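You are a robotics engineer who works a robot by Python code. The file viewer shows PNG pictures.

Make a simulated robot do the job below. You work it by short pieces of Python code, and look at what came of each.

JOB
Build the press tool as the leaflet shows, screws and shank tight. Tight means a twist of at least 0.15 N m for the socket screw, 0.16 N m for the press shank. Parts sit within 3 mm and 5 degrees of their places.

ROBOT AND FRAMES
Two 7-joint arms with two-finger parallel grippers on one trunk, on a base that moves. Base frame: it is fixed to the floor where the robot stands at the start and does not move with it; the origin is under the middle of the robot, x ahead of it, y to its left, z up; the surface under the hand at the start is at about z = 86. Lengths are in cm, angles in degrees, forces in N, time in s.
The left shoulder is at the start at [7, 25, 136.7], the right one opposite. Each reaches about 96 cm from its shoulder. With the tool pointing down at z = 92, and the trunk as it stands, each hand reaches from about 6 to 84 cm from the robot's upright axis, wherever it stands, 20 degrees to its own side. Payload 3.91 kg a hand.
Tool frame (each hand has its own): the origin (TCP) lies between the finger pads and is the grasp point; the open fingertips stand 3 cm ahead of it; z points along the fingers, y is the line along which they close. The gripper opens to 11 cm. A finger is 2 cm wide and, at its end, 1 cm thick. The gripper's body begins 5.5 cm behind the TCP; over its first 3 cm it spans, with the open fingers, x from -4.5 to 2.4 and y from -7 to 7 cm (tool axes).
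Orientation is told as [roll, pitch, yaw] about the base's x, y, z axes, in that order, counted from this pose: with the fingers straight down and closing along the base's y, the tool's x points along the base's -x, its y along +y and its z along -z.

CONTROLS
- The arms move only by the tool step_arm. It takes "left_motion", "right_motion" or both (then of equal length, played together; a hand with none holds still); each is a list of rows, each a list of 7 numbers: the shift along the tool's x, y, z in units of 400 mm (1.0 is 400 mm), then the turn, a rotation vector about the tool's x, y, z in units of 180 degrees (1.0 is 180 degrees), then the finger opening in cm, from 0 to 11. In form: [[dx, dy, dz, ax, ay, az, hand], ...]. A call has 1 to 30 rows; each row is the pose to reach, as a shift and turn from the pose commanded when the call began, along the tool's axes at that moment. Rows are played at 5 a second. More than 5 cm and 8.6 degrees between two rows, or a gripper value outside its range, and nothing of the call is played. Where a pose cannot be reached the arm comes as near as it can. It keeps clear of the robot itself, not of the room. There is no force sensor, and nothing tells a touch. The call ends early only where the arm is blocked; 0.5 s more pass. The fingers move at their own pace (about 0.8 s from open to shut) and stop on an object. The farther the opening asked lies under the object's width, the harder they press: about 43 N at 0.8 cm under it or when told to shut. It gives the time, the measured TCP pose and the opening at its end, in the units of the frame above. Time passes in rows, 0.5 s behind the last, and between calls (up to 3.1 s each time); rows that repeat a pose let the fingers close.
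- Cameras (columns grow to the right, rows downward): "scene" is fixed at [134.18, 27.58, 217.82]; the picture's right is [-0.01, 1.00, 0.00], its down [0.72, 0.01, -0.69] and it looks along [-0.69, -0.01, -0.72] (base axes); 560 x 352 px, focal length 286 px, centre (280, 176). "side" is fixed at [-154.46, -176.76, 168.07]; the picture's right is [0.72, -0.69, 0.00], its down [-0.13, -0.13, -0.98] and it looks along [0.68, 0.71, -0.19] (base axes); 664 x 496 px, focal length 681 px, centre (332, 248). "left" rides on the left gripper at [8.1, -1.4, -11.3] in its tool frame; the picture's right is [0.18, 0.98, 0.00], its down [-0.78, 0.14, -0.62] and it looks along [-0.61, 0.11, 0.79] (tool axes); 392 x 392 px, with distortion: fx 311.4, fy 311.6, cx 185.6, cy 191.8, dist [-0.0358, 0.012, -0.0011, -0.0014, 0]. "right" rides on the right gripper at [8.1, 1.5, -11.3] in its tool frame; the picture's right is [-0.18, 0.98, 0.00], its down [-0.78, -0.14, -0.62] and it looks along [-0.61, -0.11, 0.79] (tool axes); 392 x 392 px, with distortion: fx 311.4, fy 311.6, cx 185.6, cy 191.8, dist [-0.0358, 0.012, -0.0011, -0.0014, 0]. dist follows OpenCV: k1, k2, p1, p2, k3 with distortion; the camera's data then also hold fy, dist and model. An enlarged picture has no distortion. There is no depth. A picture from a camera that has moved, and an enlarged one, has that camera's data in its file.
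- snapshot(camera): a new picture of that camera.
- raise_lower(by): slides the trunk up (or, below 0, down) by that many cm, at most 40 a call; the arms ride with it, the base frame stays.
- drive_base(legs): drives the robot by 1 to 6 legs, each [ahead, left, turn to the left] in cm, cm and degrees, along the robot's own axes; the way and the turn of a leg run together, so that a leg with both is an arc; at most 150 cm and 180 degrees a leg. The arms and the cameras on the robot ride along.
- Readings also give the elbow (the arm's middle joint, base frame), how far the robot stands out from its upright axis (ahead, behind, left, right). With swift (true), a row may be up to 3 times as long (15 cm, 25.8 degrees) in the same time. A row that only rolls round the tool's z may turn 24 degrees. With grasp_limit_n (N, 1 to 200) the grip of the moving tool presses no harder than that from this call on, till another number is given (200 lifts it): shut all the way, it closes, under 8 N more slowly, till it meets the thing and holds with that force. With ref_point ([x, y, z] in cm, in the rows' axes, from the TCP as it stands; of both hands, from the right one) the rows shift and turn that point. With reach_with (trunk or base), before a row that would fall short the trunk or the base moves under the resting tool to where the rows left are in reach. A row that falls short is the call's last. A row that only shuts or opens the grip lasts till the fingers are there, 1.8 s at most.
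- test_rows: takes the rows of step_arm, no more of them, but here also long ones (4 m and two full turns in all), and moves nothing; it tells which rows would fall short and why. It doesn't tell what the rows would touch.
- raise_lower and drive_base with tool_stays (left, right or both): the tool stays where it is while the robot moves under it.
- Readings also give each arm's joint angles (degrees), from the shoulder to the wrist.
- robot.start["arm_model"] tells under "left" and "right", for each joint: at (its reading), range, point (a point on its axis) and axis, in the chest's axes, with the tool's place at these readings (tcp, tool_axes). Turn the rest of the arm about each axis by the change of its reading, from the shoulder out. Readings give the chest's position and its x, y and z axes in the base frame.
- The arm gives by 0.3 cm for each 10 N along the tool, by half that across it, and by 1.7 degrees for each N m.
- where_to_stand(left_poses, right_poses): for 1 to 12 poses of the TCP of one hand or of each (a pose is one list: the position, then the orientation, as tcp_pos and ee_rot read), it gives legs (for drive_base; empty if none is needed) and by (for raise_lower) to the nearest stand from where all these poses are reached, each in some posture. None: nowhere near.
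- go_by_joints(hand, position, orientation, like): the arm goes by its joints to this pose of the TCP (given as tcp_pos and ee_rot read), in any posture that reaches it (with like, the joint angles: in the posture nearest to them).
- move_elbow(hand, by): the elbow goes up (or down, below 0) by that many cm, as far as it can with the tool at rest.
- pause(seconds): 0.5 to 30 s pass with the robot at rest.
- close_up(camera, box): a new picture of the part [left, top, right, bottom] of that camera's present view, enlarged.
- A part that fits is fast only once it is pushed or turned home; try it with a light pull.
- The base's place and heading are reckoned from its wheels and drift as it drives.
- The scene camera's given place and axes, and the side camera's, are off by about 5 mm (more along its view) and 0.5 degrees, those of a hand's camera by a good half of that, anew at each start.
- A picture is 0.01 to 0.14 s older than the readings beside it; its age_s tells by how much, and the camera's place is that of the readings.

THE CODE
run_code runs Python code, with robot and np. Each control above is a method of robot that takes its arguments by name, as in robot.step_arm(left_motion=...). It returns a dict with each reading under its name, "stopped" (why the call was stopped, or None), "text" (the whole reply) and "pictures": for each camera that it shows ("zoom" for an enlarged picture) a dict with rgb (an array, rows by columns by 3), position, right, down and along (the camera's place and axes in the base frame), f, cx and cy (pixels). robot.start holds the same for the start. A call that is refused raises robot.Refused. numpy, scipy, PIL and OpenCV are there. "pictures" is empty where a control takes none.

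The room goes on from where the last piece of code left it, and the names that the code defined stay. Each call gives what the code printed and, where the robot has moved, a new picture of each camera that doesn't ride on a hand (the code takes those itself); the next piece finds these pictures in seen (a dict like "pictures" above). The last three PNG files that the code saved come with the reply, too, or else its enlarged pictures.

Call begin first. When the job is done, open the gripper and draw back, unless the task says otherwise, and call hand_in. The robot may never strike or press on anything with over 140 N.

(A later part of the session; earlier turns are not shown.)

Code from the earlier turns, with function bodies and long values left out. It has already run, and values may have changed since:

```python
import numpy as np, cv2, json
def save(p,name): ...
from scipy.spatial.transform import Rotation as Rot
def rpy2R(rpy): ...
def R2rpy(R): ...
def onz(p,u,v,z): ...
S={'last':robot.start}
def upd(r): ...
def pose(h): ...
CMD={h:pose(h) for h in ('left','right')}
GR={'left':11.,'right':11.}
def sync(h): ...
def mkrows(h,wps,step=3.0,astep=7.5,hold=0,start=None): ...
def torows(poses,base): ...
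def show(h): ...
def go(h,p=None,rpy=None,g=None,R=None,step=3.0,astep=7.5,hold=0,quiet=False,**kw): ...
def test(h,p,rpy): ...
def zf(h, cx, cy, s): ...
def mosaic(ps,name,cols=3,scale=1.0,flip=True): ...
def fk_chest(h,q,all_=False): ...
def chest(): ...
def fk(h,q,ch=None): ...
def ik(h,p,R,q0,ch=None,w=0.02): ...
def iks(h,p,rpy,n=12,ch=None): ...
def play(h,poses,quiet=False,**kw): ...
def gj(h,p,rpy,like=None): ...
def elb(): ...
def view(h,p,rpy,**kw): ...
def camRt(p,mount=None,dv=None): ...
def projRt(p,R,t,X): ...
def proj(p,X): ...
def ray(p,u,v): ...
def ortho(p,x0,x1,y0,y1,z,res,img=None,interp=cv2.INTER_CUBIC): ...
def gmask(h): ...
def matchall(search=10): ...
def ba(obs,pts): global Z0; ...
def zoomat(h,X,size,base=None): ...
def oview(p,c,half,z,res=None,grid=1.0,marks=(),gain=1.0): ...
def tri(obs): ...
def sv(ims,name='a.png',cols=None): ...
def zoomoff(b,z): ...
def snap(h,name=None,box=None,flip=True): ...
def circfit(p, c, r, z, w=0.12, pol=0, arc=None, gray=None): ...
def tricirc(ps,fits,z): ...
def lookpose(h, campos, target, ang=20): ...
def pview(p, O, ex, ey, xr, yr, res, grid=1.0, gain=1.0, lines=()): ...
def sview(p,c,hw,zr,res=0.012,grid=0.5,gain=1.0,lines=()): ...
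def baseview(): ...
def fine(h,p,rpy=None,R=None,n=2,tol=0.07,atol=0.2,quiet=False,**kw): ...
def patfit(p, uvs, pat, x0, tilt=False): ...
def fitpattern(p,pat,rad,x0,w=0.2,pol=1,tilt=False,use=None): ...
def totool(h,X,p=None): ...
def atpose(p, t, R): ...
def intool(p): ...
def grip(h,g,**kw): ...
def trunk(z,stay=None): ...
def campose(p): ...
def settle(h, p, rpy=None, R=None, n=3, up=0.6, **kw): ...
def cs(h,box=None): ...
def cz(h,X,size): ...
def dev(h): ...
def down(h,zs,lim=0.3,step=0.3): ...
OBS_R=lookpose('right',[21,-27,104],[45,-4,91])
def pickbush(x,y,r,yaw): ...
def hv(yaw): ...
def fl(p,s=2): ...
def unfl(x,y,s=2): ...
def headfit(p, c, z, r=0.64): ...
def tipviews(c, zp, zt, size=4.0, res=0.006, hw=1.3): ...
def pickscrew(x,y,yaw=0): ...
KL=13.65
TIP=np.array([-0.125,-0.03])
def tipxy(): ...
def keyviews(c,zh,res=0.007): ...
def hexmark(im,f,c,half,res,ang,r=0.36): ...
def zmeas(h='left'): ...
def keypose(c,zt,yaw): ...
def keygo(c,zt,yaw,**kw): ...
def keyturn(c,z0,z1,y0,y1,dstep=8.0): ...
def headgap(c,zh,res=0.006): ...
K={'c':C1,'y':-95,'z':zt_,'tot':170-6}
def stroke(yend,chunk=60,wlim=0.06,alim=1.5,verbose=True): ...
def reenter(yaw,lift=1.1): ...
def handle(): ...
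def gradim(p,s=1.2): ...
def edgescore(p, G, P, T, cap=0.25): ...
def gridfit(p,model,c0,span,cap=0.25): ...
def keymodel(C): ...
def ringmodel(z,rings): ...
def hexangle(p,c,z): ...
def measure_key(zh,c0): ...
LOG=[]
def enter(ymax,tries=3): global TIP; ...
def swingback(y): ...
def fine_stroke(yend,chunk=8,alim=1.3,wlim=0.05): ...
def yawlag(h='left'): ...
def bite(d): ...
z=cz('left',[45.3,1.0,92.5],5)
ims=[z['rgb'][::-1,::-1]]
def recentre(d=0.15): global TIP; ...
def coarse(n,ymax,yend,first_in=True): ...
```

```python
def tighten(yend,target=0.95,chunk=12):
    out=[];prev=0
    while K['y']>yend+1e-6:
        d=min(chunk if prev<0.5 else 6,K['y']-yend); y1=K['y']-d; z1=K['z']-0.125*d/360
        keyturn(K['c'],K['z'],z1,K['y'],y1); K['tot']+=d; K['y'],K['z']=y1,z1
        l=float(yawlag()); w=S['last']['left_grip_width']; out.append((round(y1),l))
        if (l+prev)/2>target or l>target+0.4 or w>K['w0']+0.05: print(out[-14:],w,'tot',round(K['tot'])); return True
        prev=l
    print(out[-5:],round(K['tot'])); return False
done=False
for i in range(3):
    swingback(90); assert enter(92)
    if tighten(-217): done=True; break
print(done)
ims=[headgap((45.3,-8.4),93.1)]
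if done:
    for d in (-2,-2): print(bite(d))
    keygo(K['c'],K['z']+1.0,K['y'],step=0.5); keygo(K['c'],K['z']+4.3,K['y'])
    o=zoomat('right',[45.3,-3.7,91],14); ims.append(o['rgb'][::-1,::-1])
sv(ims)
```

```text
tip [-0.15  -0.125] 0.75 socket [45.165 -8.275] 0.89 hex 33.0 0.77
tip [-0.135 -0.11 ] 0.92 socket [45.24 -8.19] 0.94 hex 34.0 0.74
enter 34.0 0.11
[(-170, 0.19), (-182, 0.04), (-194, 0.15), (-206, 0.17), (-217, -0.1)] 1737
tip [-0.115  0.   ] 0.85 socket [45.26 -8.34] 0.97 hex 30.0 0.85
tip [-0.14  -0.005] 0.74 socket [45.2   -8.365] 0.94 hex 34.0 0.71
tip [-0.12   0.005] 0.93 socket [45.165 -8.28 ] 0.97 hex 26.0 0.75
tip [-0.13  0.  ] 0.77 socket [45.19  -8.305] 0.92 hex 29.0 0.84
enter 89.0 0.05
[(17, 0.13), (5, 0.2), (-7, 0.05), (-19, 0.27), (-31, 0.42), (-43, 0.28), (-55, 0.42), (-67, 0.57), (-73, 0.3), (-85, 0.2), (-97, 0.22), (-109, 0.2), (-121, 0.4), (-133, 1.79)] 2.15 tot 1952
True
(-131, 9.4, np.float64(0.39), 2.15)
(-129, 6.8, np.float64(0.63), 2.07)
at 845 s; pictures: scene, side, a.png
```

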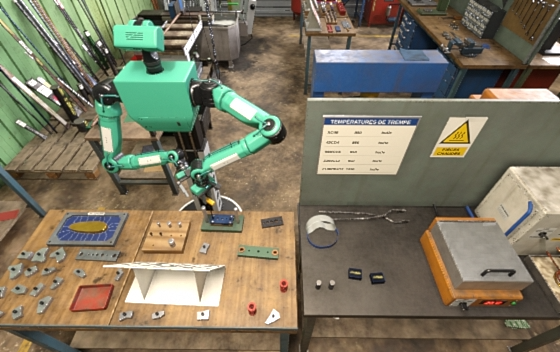

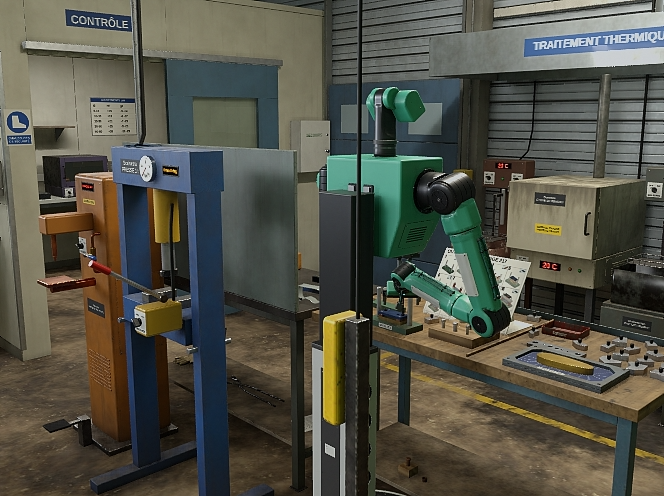

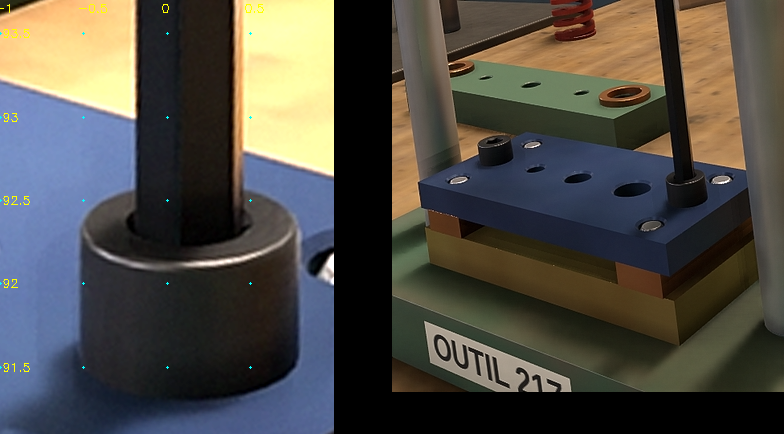

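```python
show('left'); print(CMD['left'][0],dev('left'))
b=snap('left'); ob=snap('right'); zs=snap('scene',box=[185,170,245,230]); zd=snap('side',box=[365,240,435,330])
sv([b['rgb'][::-1,::-1],ob['rgb'][::-1,::-1],zs['rgb'],zd['rgb']],'a.png',2)
```

```text
left pos [45.18, -8.49, 110.15] rot [-0.1, -0.5, -127.9] grip 2.09 J [89.0, 51.0, -119.0, 125.9, 71.1, -66.5, -48.7] t 844.8
[ 45.10818835  -8.40602897 109.87520833] (array([ 0.07, -0.08,  0.27]), array([-0.3,  0.4,  1.1]))
at 845 s; pictures: a.png
```

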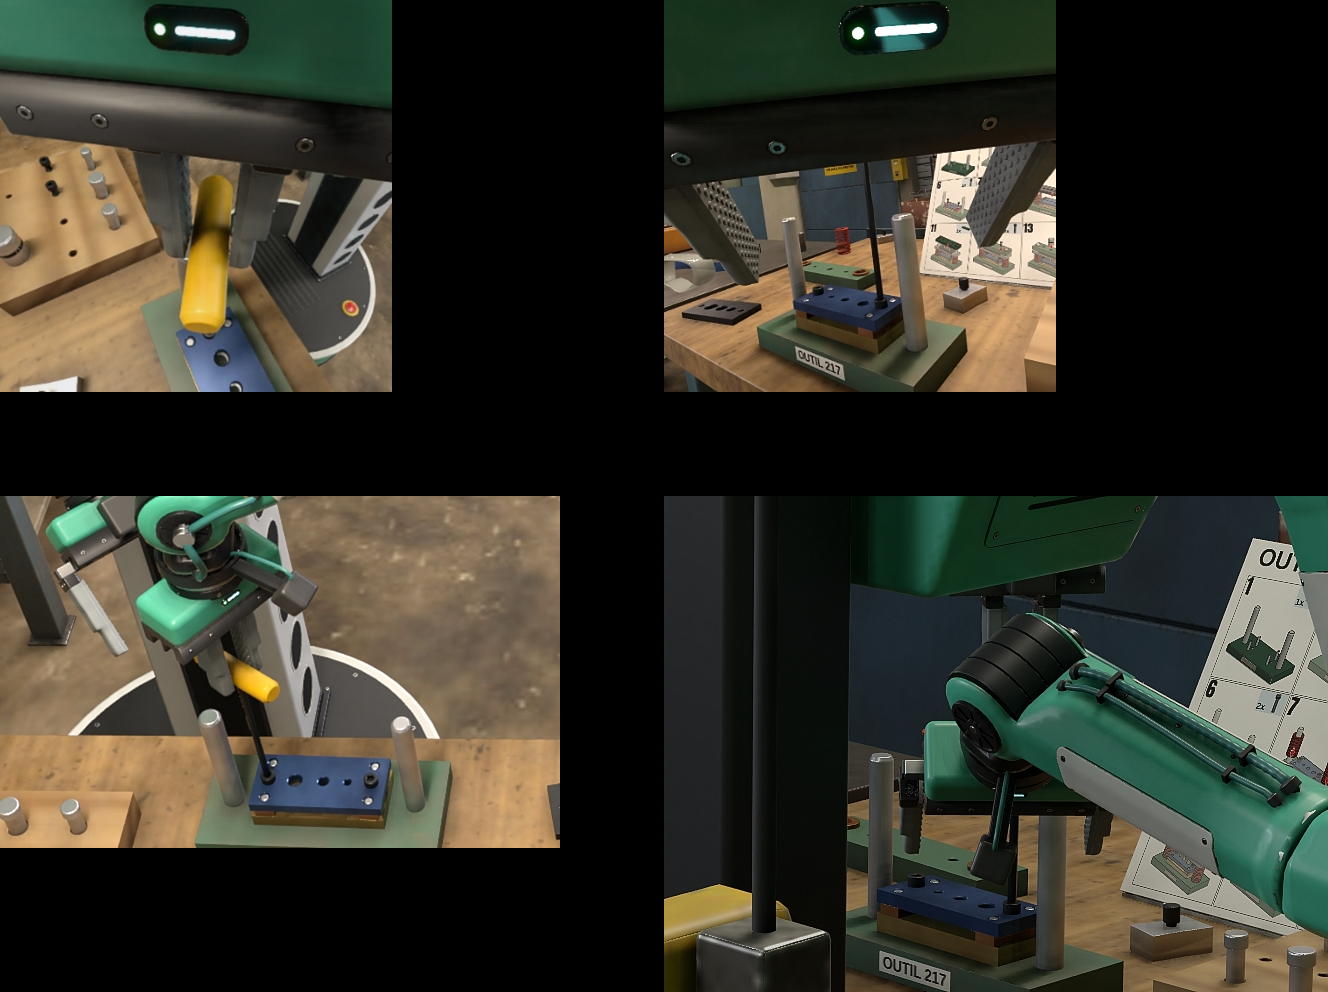

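```python
keygo(K['c'],K['z']+4.05,K['y'],step=0.3); print(S['last']['left_grip_width'],*dev('left'))
keygo(K['c'],K['z']+3.6,K['y'],step=0.15,grasp_limit_n=10); print(S['last']['left_grip_width'],*dev('left'))
b=snap('left')
keygo(K['c'],K['z']+2.8,K['y'],step=0.2); print(S['last']['left_grip_width'],*dev('left'))
b2=snap('left'); o=zoomat('right',[45.3,-8.4,95],10)
sv([b['rgb'][::-1,::-1],b2['rgb'][::-1,::-1],o['rgb'][::-1,::-1]])
```

```text
0.0 [ 0.25 -0.62  1.45] [-0.2 -0.9 -0. ]
0.0 [ 0.28 -0.61  1.9 ] [-0.3 -0.8 -0.3]
0.0 [ 0.37 -0.75  2.85] [-0.4 -1.2 -0.2]
at 847 s; pictures: scene, side, a.png
```

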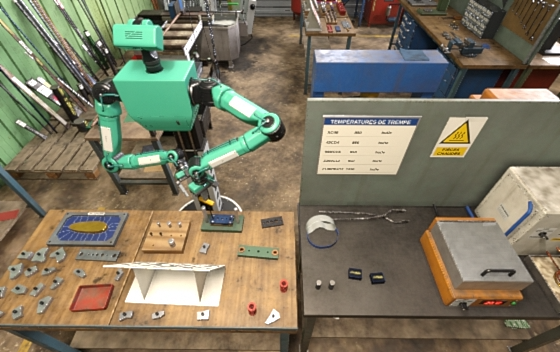

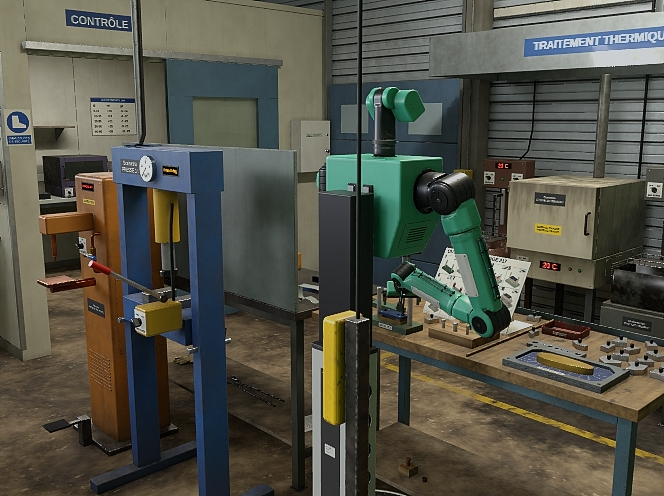

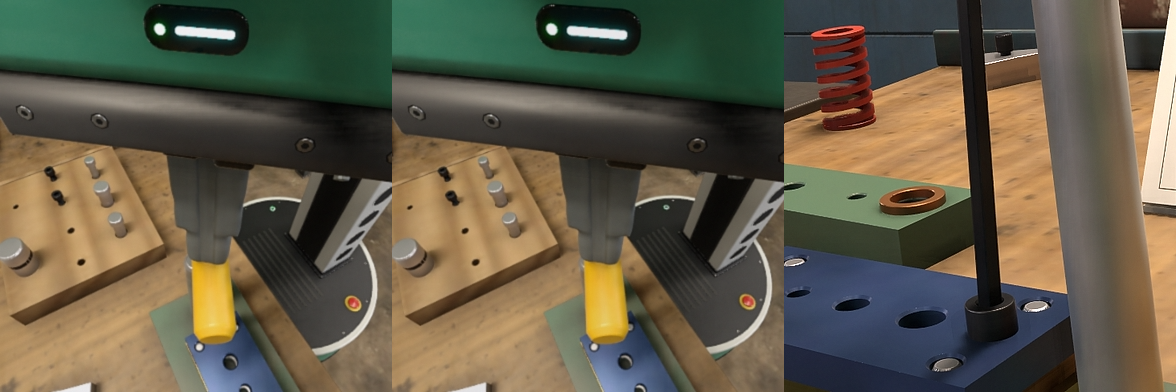

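```python
pm,Rm=pose('left')
go('left',[CMD['left'][0][0]+0.15,CMD['left'][0][1]-0.3,pm[2]-0.3],step=0.6); print(*dev('left'))
z=snap('left',box=[110,20,260,170]); z=atpose(z,*pose('left'))
o=zoomat('right',[45.3,-8.4,96],11)
sv([oview(z,(45.3,-8.4),6,107.15,res=0.025),sview(o,(45.3,-8.4),2.5,(90.5,102.5),res=0.025,grid=1)])
for rpy in ([0,-70,0],[0,-60,0],[0,-65,15],[0,-60,25]):
    R=rpy2R(rpy); p=np.array([45.3,-8.5,97.5])-2.0*R[:,2]; print(rpy,p.round(1),test('right',p,rpy))
```

```text
left pos [45.42, -8.94, 111.25] rot [0.0, -0.2, -128.9] grip 0.0 J [91.1, 50.2, -119.7, 126.0, 72.6, -66.5, -49.6] t 848.5
[ 0.16 -0.23  0.32] [-0.2  0.1  0.1]
[0, -70, 0] [43.4 -8.5 98.2] right hand would fall short: row 1 (row 1: the arm would meet the robot's body; short by 0.9 cm and 3.0 degrees; the last pose is in reach with the trunk moved by -15.0 cm; with reach_with the robot looks for a place from which the rows are in reach)
[0, -60, 0] [43.6 -8.5 98.5] every row is in reach
[0, -65, 15] [43.5 -9.  98.3] every row is in reach
[0, -60, 25] [43.7 -9.2 98.5] every row is in reach
at 849 s; pictures: scene, side, a.png
```

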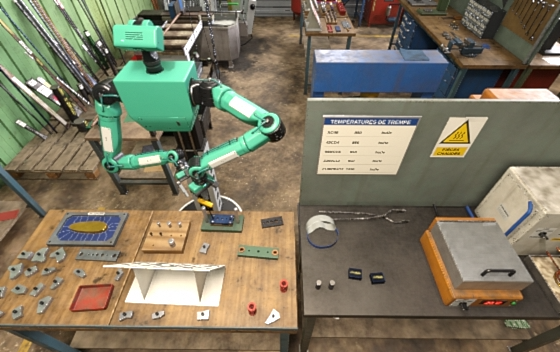

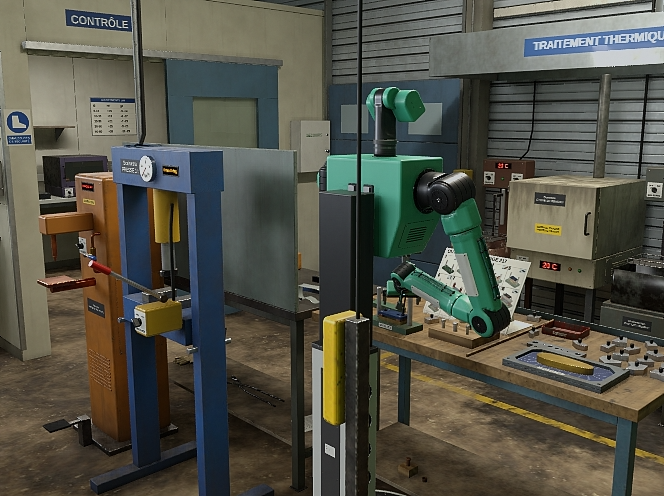

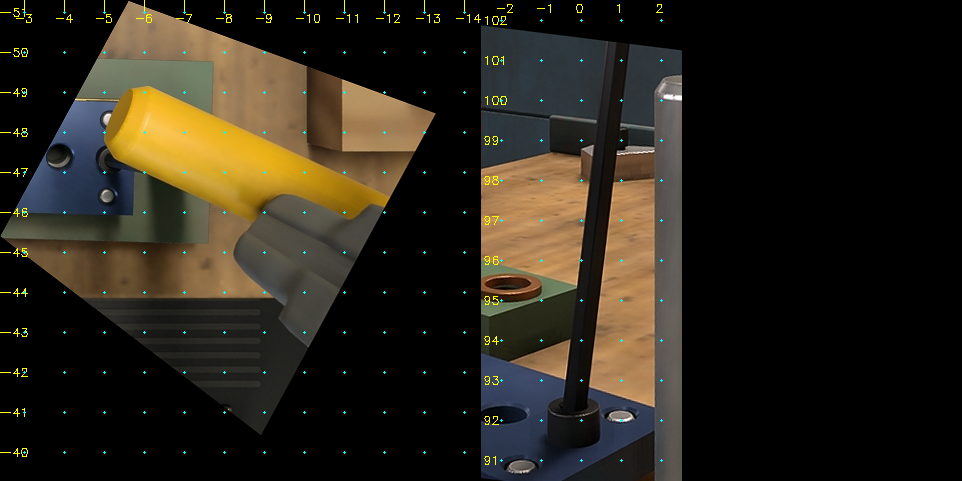

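```python
rpyR=[0,-60,0]; RR=rpy2R(rpyR); SH=np.array([45.68,-8.8,96.8])
go('right',SH-11*RR[:,2]+[0,-3,0],[0,-56,15],g=2.2,grasp_limit_n=15); print(S['last']['right_elbow'])
settle('right',SH-7*RR[:,2],rpyR,up=0.4)
b=cs('right'); z=cz('right',SH,7)
sv([b['rgb'][::-1,::-1],pview(z,[SH[0],0,0],[0,-1,0],[0,0,1],(6,13),(92,100),0.016,grid=1,gain=1.3)]); show('left')
```

```text
right pos [36.16, -11.66, 102.43] rot [-0.5, -56.1, 15.6] grip 9.2 J [5.5, -2.8, -78.9, 99.6, -45.5, -77.6, 64.3] t 849.9
[14.05, -51.68, 106.65]
STOPPED None
clock: 852.0
left_tcp_pos: [45.36, -8.96, 111.13]
left_ee_rot: [-0.1, -0.2, -128.9]
left_grip_width: 0.0
left_joint angles: [91.0, 50.0, -119.7, 126.0, 72.5, -66.5, -49.4]
left_elbow: [37.05, 23.89, 145.56]
right_tcp_pos: [38.99, -9.33, 101.17]
right_ee_rot: [0.0, -59.4, 2.5]
right_grip_width: 6.05
right_joint angles: [30.1, -10.5, -100.3, 86.4, -27.8, -98.5, 94.4]
right_elbow: [29.05, -46.81, 112.31]
right hand out of reach, approached as far as the arm can: row 3 (row 3: the arm would meet the robot's body; short by 0.8 cm and 3.0 degrees)
right joints allow a turn about the tool's z of: [0.0, -100.0]
trunk travel left (down, up): [-89.6, 4.4]
robot x, y, heading: [3.05, -30.74, -0.3]
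stands out: [48.4, 29.0, 62.8, 31.7]
chest position: [3.4, -30.62, 146.09]
chest axes: [[1.0, -0.0029, -0.0031], [0.0029, 1.0, -0.0016], [0.0032, 0.0016, 1.0]]
Traceback (most recent call last):
  File "code108", line 4, in <module>
    settle('right',SH-7*RR[:,2],rpyR,up=0.4)
    ~~~~~~^^^^^^^^^^^^^^^^^^^^^^^^^^^^^^^^^^
  File "code38", line 8, in settle
    go(h,p+[0,0,up],R=R,quiet=True,**kw); E=[];A=[]
    ~~^^^^^^^^^^^^^^^^^^^^^^^^^^^^^^^^^^
  File "code3", line 43, in go
    return play(h,mkrows(h,[(p,R,g)],step,astep,hold),quiet=quiet,**kw)
  File "code10", line 10, in play
    raise RuntimeError('move fell short')
RuntimeError: move fell short
at 852 s; pictures: scene, side
```

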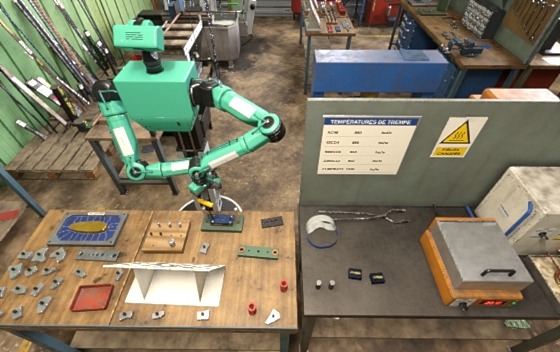

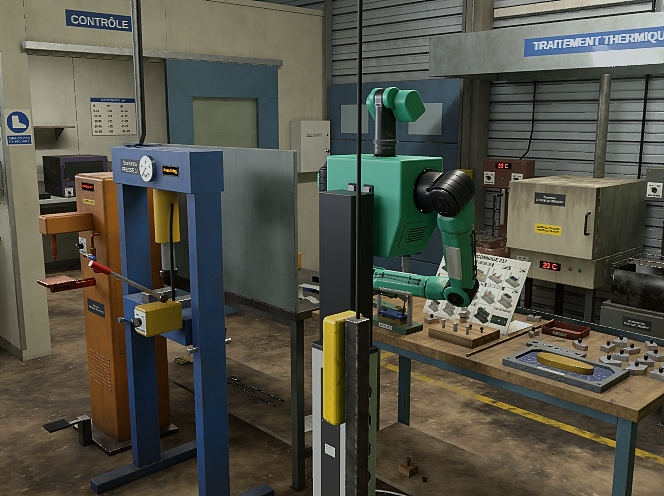

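```python
grip('right',1.6,grasp_limit_n=200)
def testpath(h,wps):
    return robot.test_rows(**{h+'_motion':torows([(np.array(p,float),rpy2R(r),GR[h]) for p,r in wps],CMD[h])})['text']
for rpy in ([0,-58,5],[0,-55,5],[0,-55,0],[0,-52,0]):
    R=rpy2R(rpy); print(rpy,testpath('right',[(SH-d*R[:,2],rpy) for d in (6,4,2.2)]))
b=cs('right'); z=cz('right',SH,7)
sv([b['rgb'][::-1,::-1],pview(z,[SH[0],0,0],[0,-1,0],[0,0,1],(6,13),(92,100),0.016,grid=1,gain=1.3)])
```

```text
grip right 1.57 [38.99, -9.17, 101.11] [-0.3, -59.7, 2.9]
[0, -58, 5] every row is in reach
[0, -55, 5] every row is in reach
[0, -55, 0] every row is in reach
[0, -52, 0] every row is in reach
at 855 s; pictures: scene, side, a.png
```

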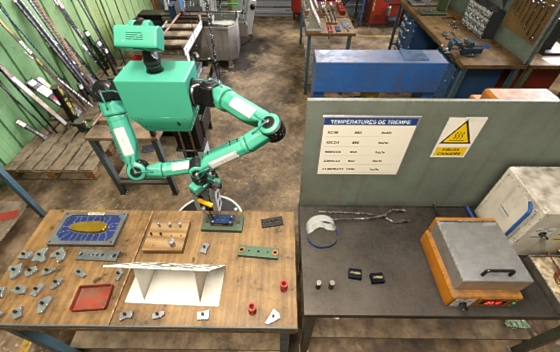

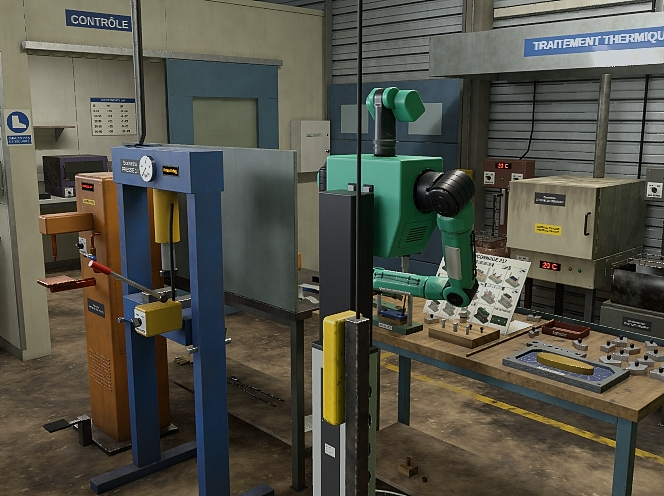

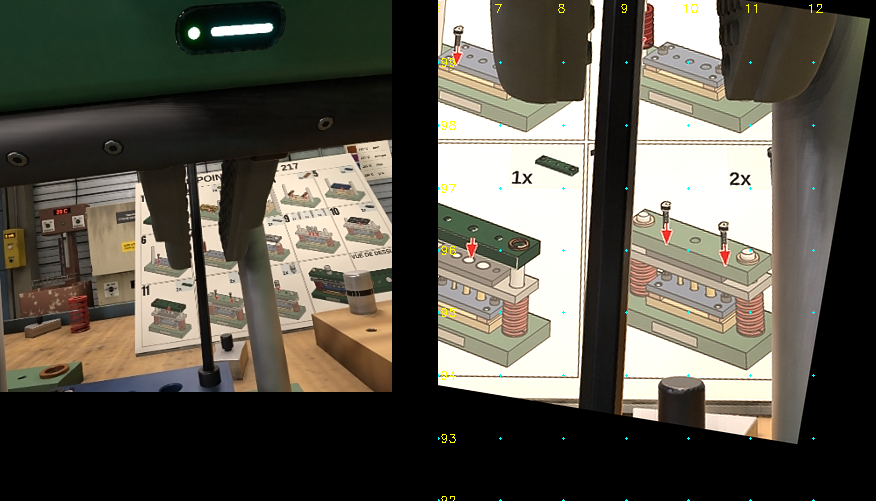

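```python
rpyR=[0,-56,2]; RR=rpy2R(rpyR); SH=np.array([45.68,-8.8,96.6])
go('right',SH-5.5*RR[:,2],rpyR,step=1.5,quiet=True); go('right',SH-4.2*RR[:,2],rpyR,step=1)
z=cz('right',SH,6); ims=[pview(z,[SH[0],0,0],[0,-1,0],[0,0,1],(6.5,12.5),(93,99.5),0.016,grid=1,gain=1.3)]
zt=atpose(z,np.zeros(3),np.eye(3)); q=CMD['right'][1].T@(SH-CMD['right'][0]); print(q)
ims.append(pview(zt,[0,0,q[2]],[0,-1,0],[-1,0,0],(-2.5,2.5),(-3,2),0.012,grid=0.5,gain=1.5))
sv(ims)
```

```text
right pos [42.27, -8.9, 98.99] rot [-0.3, -56.1, 2.4] grip 1.57 J [31.1, -10.8, -97.4, 81.4, -23.9, -93.2, 94.4] t 856.4
[-1.12124974e-15  5.37243030e-16  4.20000000e+00]
at 856 s; pictures: scene, side, a.png
```

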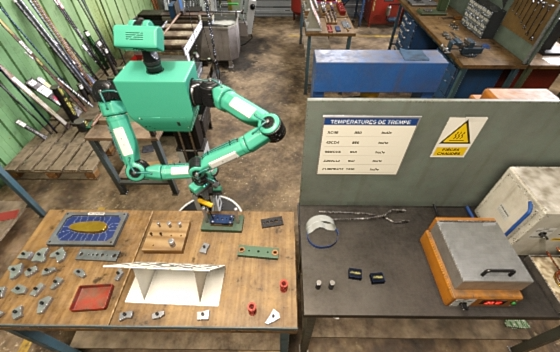

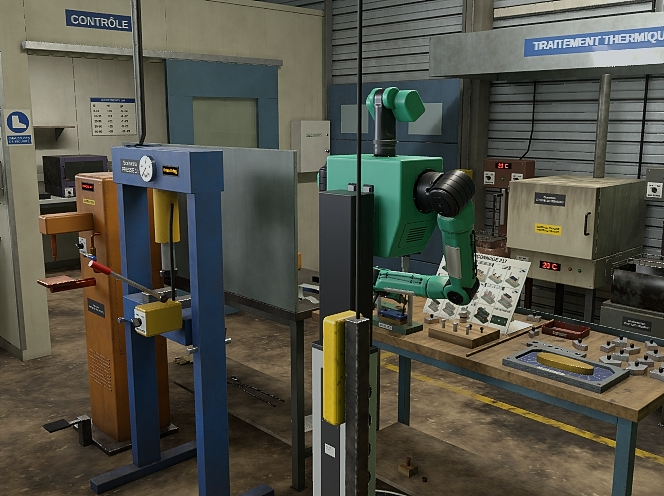

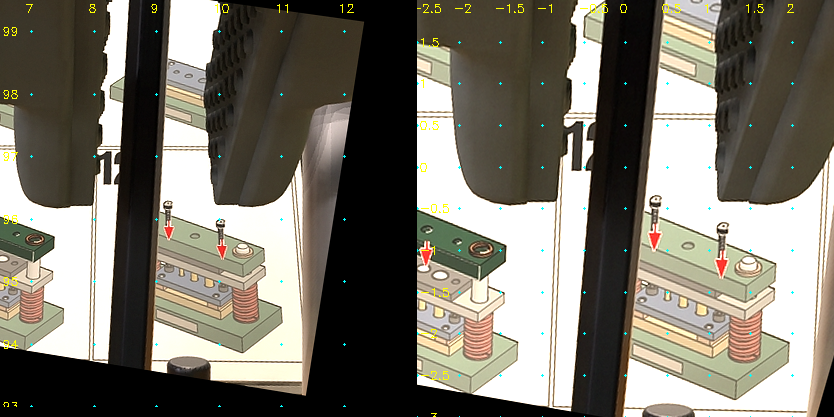

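```python
go('right',SH-2.0*RR[:,2],rpyR,step=0.8)
grip('right',0,grasp_limit_n=12)
go('left',CMD['left'][0]+[0,0,1.5],step=0.7,quiet=True)
grip('left',4.0,grasp_limit_n=60)
go('right',CMD['right'][0]+[-0.37,0.38,0],step=0.2)
go('left',[45.3,-8.4,113],[0,0,-113.5])
z=cz('left',[45.3,-8.4,107.1],11); r_=cz('right',[45.3,-8.4,94],6)
sv([oview(z,(45.3,-8.4),5.5,107.15,res=0.022),pview(r_,[45.3,0,0],[0,-1,0],[0,0,1],(6,11),(91,97),0.014,grid=1,gain=1.3)])
```

```text
right pos [44.06, -8.77, 97.77] rot [-0.3, -56.1, 2.3] grip 1.57 J [31.4, -11.1, -96.5, 78.0, -23.7, -90.0, 95.0] t 857.4
grip right 0.55 [44.04, -8.48, 97.69] [0.9, -55.8, 1.6]
grip left 4.0 [45.44, -8.86, 112.66] [0.0, -0.3, -128.9]
right pos [43.75, -8.37, 97.7] rot [-0.3, -56.3, 2.4] grip 0.55 J [32.7, -11.8, -98.5, 77.6, -22.1, -90.7, 96.6] t 861.3
left pos [45.51, -8.55, 113.25] rot [0.0, 0.0, -113.5] grip 4.0 J [91.6, 51.9, -116.9, 127.5, 74.3, -69.3, -35.1] t 862.4
at 862 s; pictures: scene, side, a.png
```

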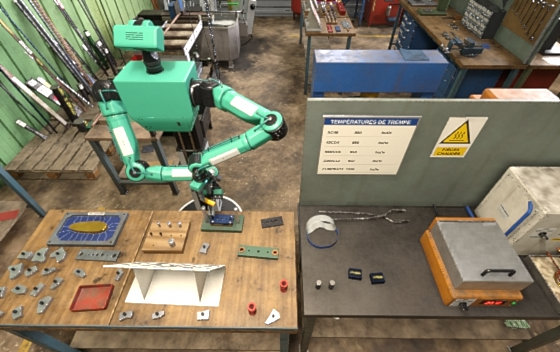

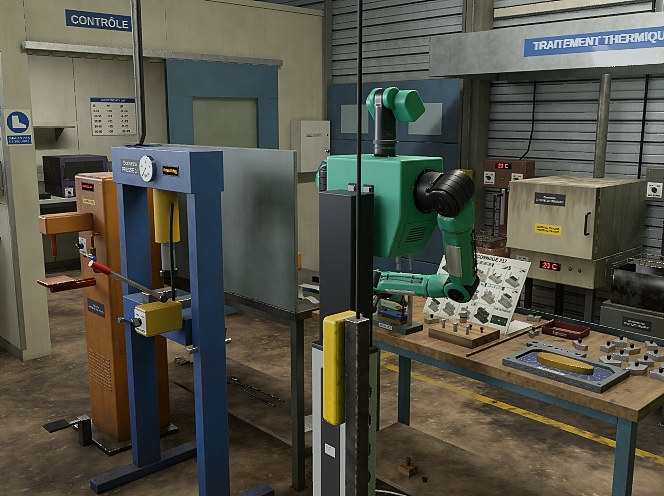

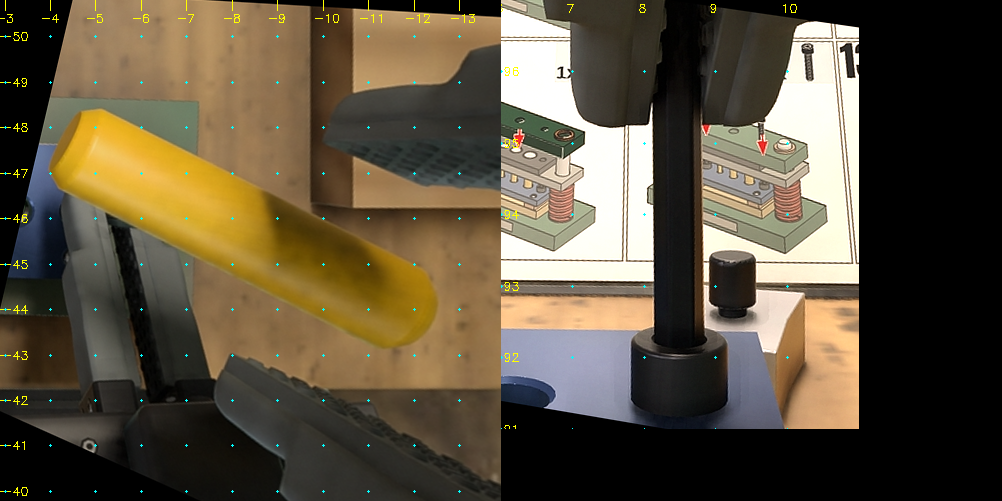

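```python
go('right',CMD['right'][0]+[-0.15,0,0],step=0.2,quiet=True)
go('left',[45.25,-8.37,112.5],[0,0,-116],g=3.4,quiet=True)
z=cz('left',[45.3,-8.4,107.1],11); ims=[oview(z,(45.3,-8.4),5.5,107.15,res=0.022)]
sv(ims)
```

```text
at 864 s; pictures: scene, side, a.png
```

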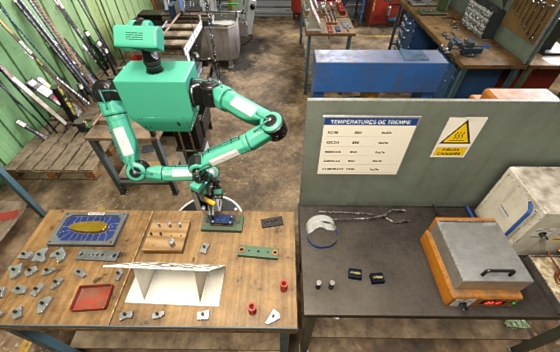

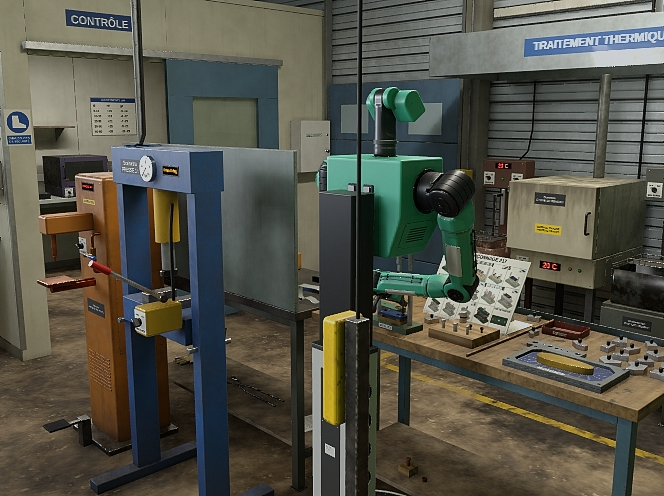

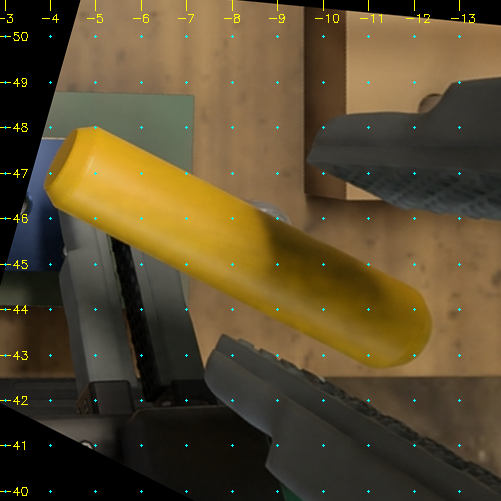

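```python
go('left',[45.26,-8.28,111],[0,0,-116.9],quiet=True); go('left',[45.26,-8.28,107.9],step=0.7); print(*dev('left'))
grip('left',0,grasp_limit_n=60)
assert 1.7<S['last']['left_grip_width']<2.0
grip('right',1.7,grasp_limit_n=200)
go('right',CMD['right'][0]-5*RR[:,2],step=1.5)
print('lag',yawlag(),*dev('left'))
hb=snap('left'); r_=cz('right',[45.3,-8.4,94],6)
sv([hb['rgb'][::-1,::-1],r_['rgb'][::-1,::-1]])
```

```text
left pos [45.42, -8.45, 108.08] rot [-0.2, -0.2, -116.6] grip 3.42 J [86.0, 50.3, -118.8, 123.8, 68.8, -65.6, -37.7] t 865.9
[ 0.16 -0.17  0.18] [-0.1  0.3  0.3]
grip left 1.84 [45.4, -8.45, 108.07] [0.3, -0.1, -116.7]
grip right 1.75 [43.39, -8.44, 97.64] [-0.5, -56.2, 2.6]
right pos [39.49, -8.57, 100.52] rot [-0.5, -56.2, 2.6] grip 1.75 J [33.7, -12.2, -102.4, 84.6, -20.2, -99.0, 97.5] t 868.6
lag 0.21 [ 0.15 -0.16  0.17] [-0.2 -0.2  0.2]
at 869 s; pictures: scene, side, a.png
```

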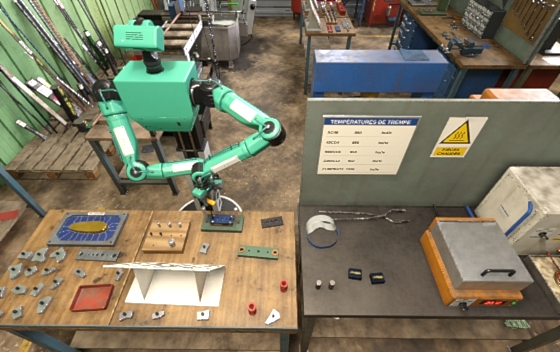

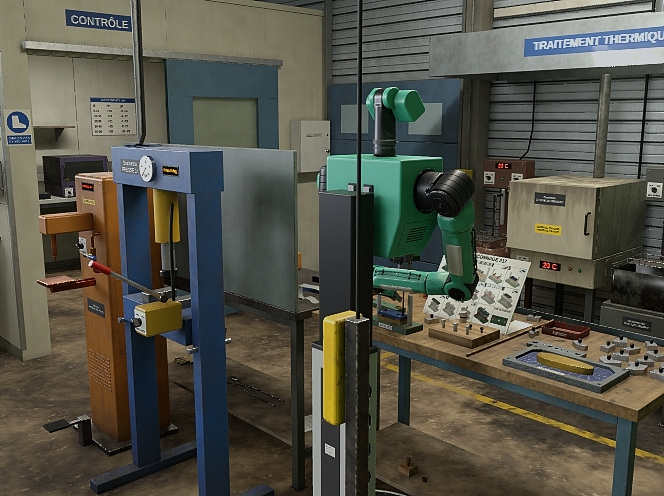

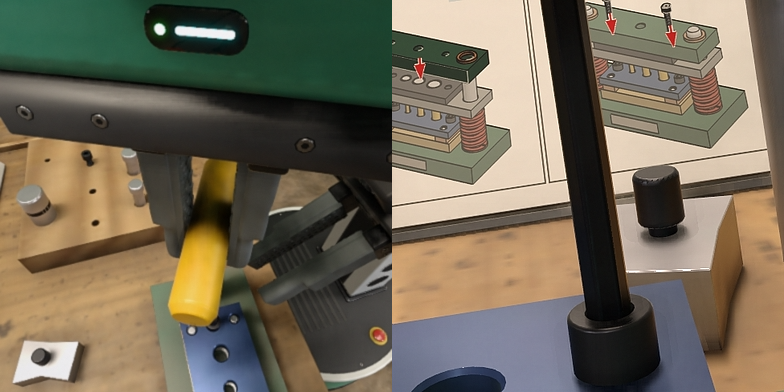

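```python
go('right',[35,-13,103],[0,-54,20],quiet=True); go('right',*OBS_R,g=11)
p0=CMD['left'][0].copy()
go('left',p0,grasp_limit_n=6,hold=3,quiet=True)
for dz in (0.6,1.2,1.8,2.4):
    go('left',p0-[0,0,dz],step=0.2,quiet=True); d=dev('left'); print(dz,S['last']['left_grip_width'],*d)
    if d[0][2]>1.0: break
pm=pose('left')[0]; go('left',[p0[0],p0[1],pm[2]-0.22],quiet=True); grip('left',0,grasp_limit_n=60); print(*dev('left'))
hd,im=handle(); print(hd); sv([im,snap('left')['rgb'][::-1,::-1]])
```

```text
right pos [31.93, -18.57, 102.49] rot [-0.2, -48.6, 44.1] grip 11.0 J [46.4, 10.7, -114.1, 118.6, -10.5, -77.3, 81.2] t 871.2
0.6 1.96 [ 0.12 -0.2   0.61] [-0.3 -0.2  0.2]
1.2 1.97 [ 0.2  -0.16  0.21] [ 0.1 -0.3  0.2]
1.8 1.97 [ 0.18 -0.13  0.25] [ 0.1 -0.2  0.2]
2.4 1.96 [ 0.01 -0.26  0.35] [ 0.1 -0.2  0.2]
grip left 1.87 [45.37, -8.51, 105.77] [0.1, 0.1, -116.7]
[ 0.11 -0.23  0.14] [ 0.  -0.1  0.2]
(-0.93,)
at 877 s; pictures: scene, side, a.png
```

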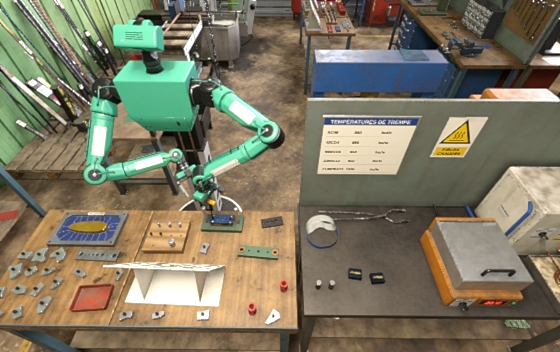

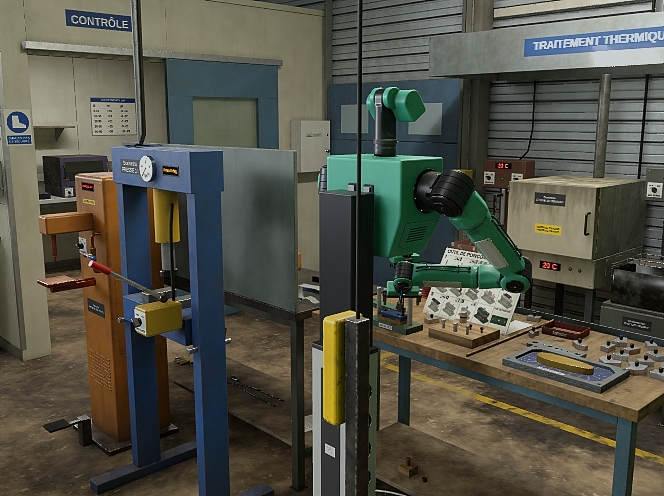

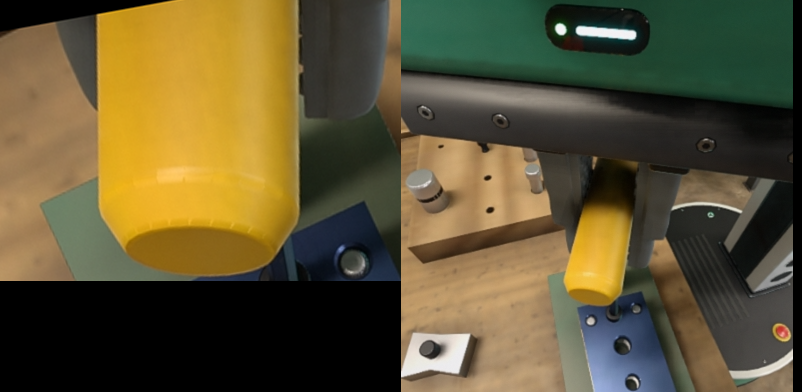

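```python
print(S['last']['right_elbow'])
TIP=np.array([0.,0.]); K['c']=CMD['left'][0][:2].copy(); K['z']=CMD['left'][0][2]-KL; K['y']=-116.9; K['a0']=-0.93
def creep(maxdeg,d=1.5,lag=1.1):
    out=[]
    for i in range(int(maxdeg/d)):
        r=bite(d); out.append((r[0],r[1],float(r[2]),r[3]))
        if r[2]>lag or r[3]>1.9 or (r[1] or 0)>1.5: print(out[-10:]); return True
    print(out[-10:]); return False
def safe_lift(top=4.3):
    for i in range(10):
        r=bite(-1.5)
        if r[2]<0.35 and r[3]<1.89 and abs(r[1] or 0)<0.9: break
    r=bite(-3); print('unloaded',r)
    assert r[3]<1.89
    z0=zmeas()
    keygo(K['c'],K['z']+0.9,K['y'],step=0.3); z1=zmeas(); hd,im=handle()
    print('rose',round(z1-z0,2)); 
    o=zoomat('right',[K['c'][0],K['c'][1],K['z']+0.6],3.5)
    return [im,sview(o,K['c'],1.0,(K['z']-1,K['z']+1.8),res=0.008,grid=0.5,gain=1.8)]
print(creep(20))
sv(safe_lift())
```

```text
[38.13, -61.54, 118.29]
[(-118, 0.6, 0.28, 1.87), (-120, 0.7, 0.18, 1.87), (-121, 0.7, 0.7, 1.87), (-123, 0.8, 0.96, 1.88), (-124, 1.3, 1.39, 1.88)]
True
unloaded (-120, 0.9, np.float64(-0.17), 1.88)
rose 0.88
at 882 s; pictures: scene, side, a.png
```

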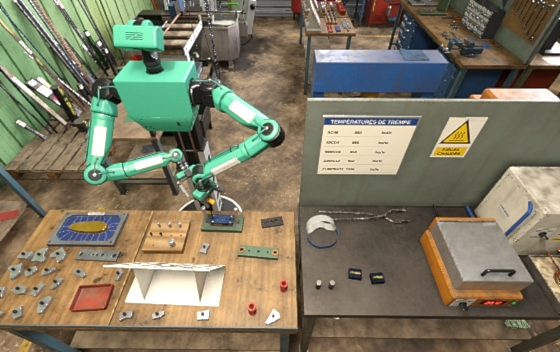

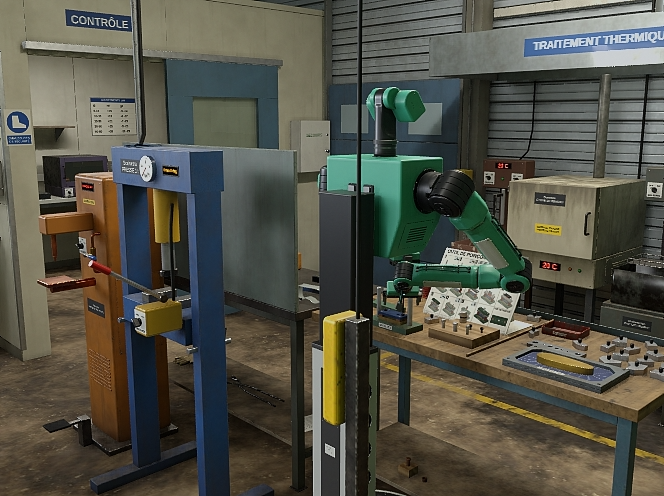

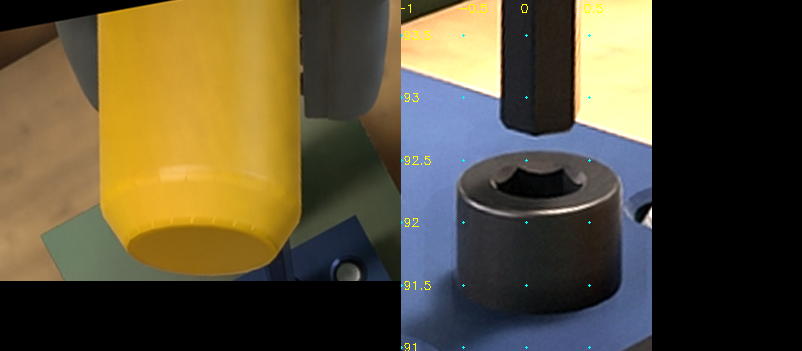

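```python
print(K['z'])
K.update(c=np.array([45.2,1.1]),z=91.93,tot=0)
keygo(CMD['left'][0][:2],K['z']+3.6,K['y']); keygo(K['c'],K['z']+3.6,K['y']); keyturn(K['c'],K['z']+3.6,K['z']+3.6,K['y'],30); K['y']=30; keygo(K['c'],K['z']+3.3,30)
assert enter(50)
K['a0']=handle()[0][0]
print(creep(60,d=2.0,lag=1.25),K['tot'])
sv(LOG[-1:]+[headgap((45.3,1.0),93.1)])
```

```text
91.97999999999999
tip [ 0.04 -0.28] 0.83 socket [45.075  1.26 ] 0.99 hex 35.0 0.76
tip [ 0.035 -0.28 ] 0.87 socket [45.185  1.265] 0.93 hex 26.0 0.73
enter 26.0 0.22
 wiggle -7 0.22
 wiggle 7 0.24
tip [-0.01 -0.33] 0.85 socket [45.265  1.075] 0.97 hex 23.0 0.73
tip [-0.035 -0.33 ] 0.89 socket [45.14   1.075] 1.0 hex 25.0 0.8
enter 25.0 0.24
 wiggle -7 0.18
 wiggle 7 0.3
tip [-0.025 -0.28 ] 0.87 socket [45.135  1.165] 0.95 hex 28.0 0.76
enter 28.0 0.32
 wiggle -7 0.2
 wiggle 7 0.19
Traceback (most recent call last):
  File "code116", line 5, in <module>
    assert enter(50)
           ~~~~~^^^^
AssertionError
at 907 s; pictures: scene, side, 1650_zoom.png, 1653_zoom.png, 1664_zoom.png
```

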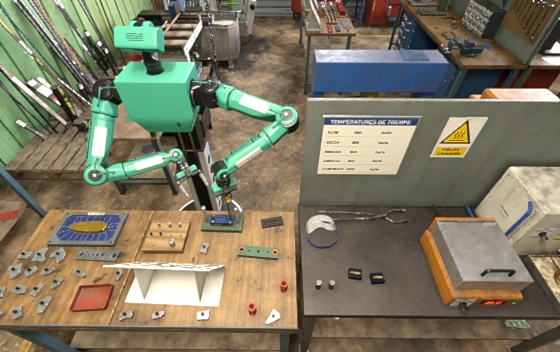

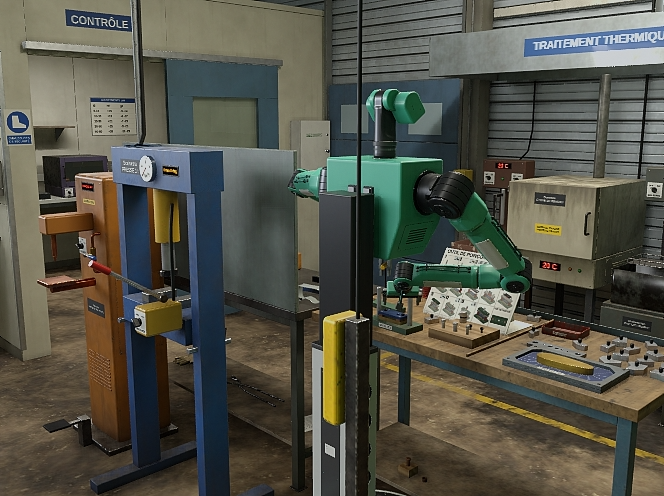

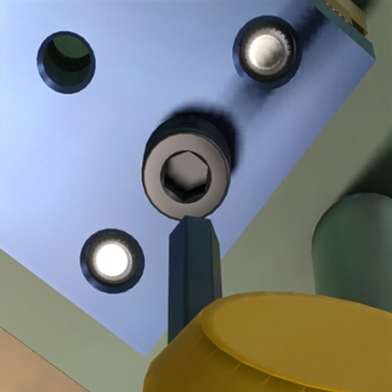

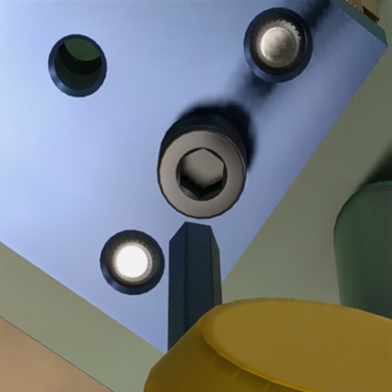

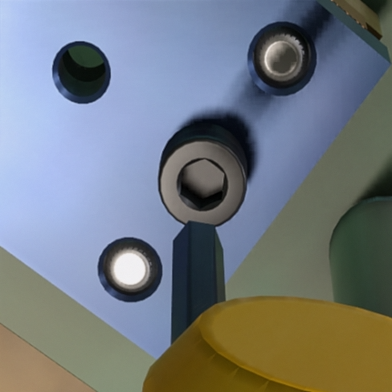

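```python
def enter(ymax,tries=3):
    global TIP
    for tr in range(tries):
        E=[]
        for it in range(4):
            E.append(zmeas()-CMD['left'][0][2])
            zh=K['z']+0.47; t,c,a,im=measure_key(zh,K['c']); LOG.append(im)
            err=np.linalg.norm(np.array(c)-(CMD['left'][0]+CMD['left'][1]@np.array([-t[0],t[1],KL]))[:2])
            TIP=t; K['c']=c; y=ymax+3-((ymax+3-a)%60); y=min(y,ymax)
            big=abs(y-K['y'])>12; keyturn(c,K['z']+3.3,K['z']+3.3,K['y'],y); K['y']=y
            if not big and err<0.12: break
        keygo(K['c'],K['z']+0.9,K['y'],step=1); E.append(zmeas()-CMD['left'][0][2]); e0=np.mean(E)
        keygo(K['c'],K['z']+0.1,K['y'],step=0.3); e=zmeas()-CMD['left'][0][2]-e0; print('enter',K['y'],round(e,2),'offset',round(e0,2))
        for dy in (-7,7):
            if e<0.17: break
            keygo(K['c'],K['z']+0.1,K['y']+dy); e=zmeas()-CMD['left'][0][2]-e0; print(' wiggle',dy,round(e,2))
            if e<0.17: K['y']+=dy
        if e<0.17:
            keygo(K['c'],K['z'],K['y']); K['tot']-=7; return True
        keygo(K['c'],K['z']+3.3,K['y'],step=1)
    return False
K['tot']=0
assert enter(50)
K['a0']=handle()[0][0]
print(creep(60,d=2.0,lag=1.25),K['tot'])
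sv(LOG[-1:]+[headgap((45.3,1.0),93.1)])
```

```text
tip [-0.015 -0.31 ] 0.88 socket [45.165  1.15 ] 0.96 hex 28.0 0.72
enter 28.0 -0.08 offset 0.24
Traceback (most recent call last):
  File "code117", line 25, in <module>
    K['a0']=handle()[0][0]
            ~~~~~~~~~~~^^^
TypeError: 'NoneType' object is not subscriptable
at 909 s; pictures: scene, side, 1677_zoom.png, 1684_zoom.png
```

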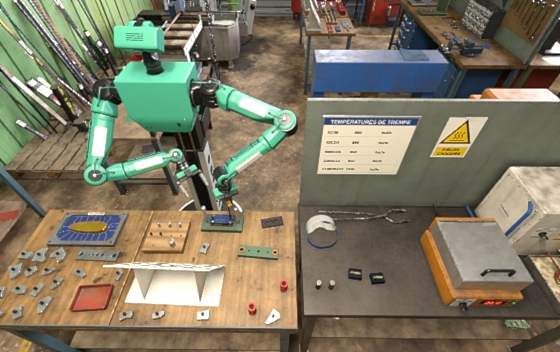

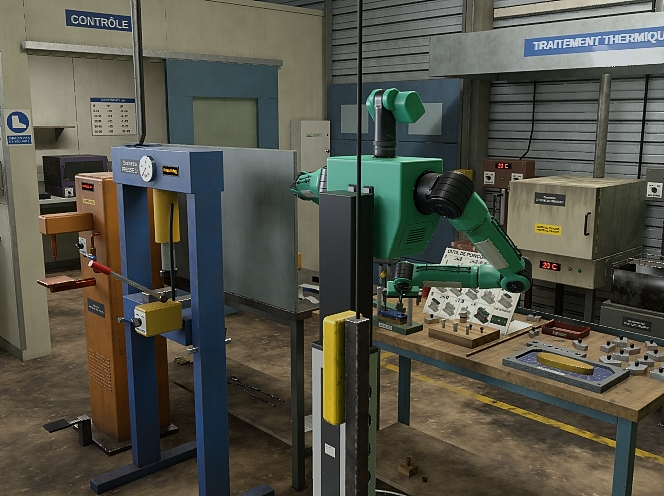

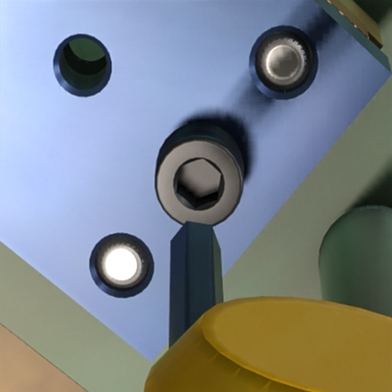

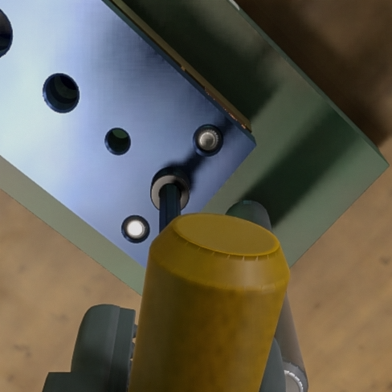

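```python
def bite(d):
    y1=K['y']-d; keyturn(K['c'],K['z'],K['z'],K['y'],y1); K['y']=y1; K['tot']+=d
    return (round(y1),None,yawlag(),S['last']['left_grip_width'])
K['tot']=0
print(creep(70,d=2.0,lag=1.25),K['tot'])
sv([headgap((45.3,1.0),93.1)])
```

```text
[(26, None, 0.01, 1.87), (24, None, 0.11, 1.87), (22, None, 0.11, 1.87), (20, None, 0.85, 1.87), (18, None, 1.49, 1.88)]
True 10.0
at 912 s; pictures: scene, side, a.png
```

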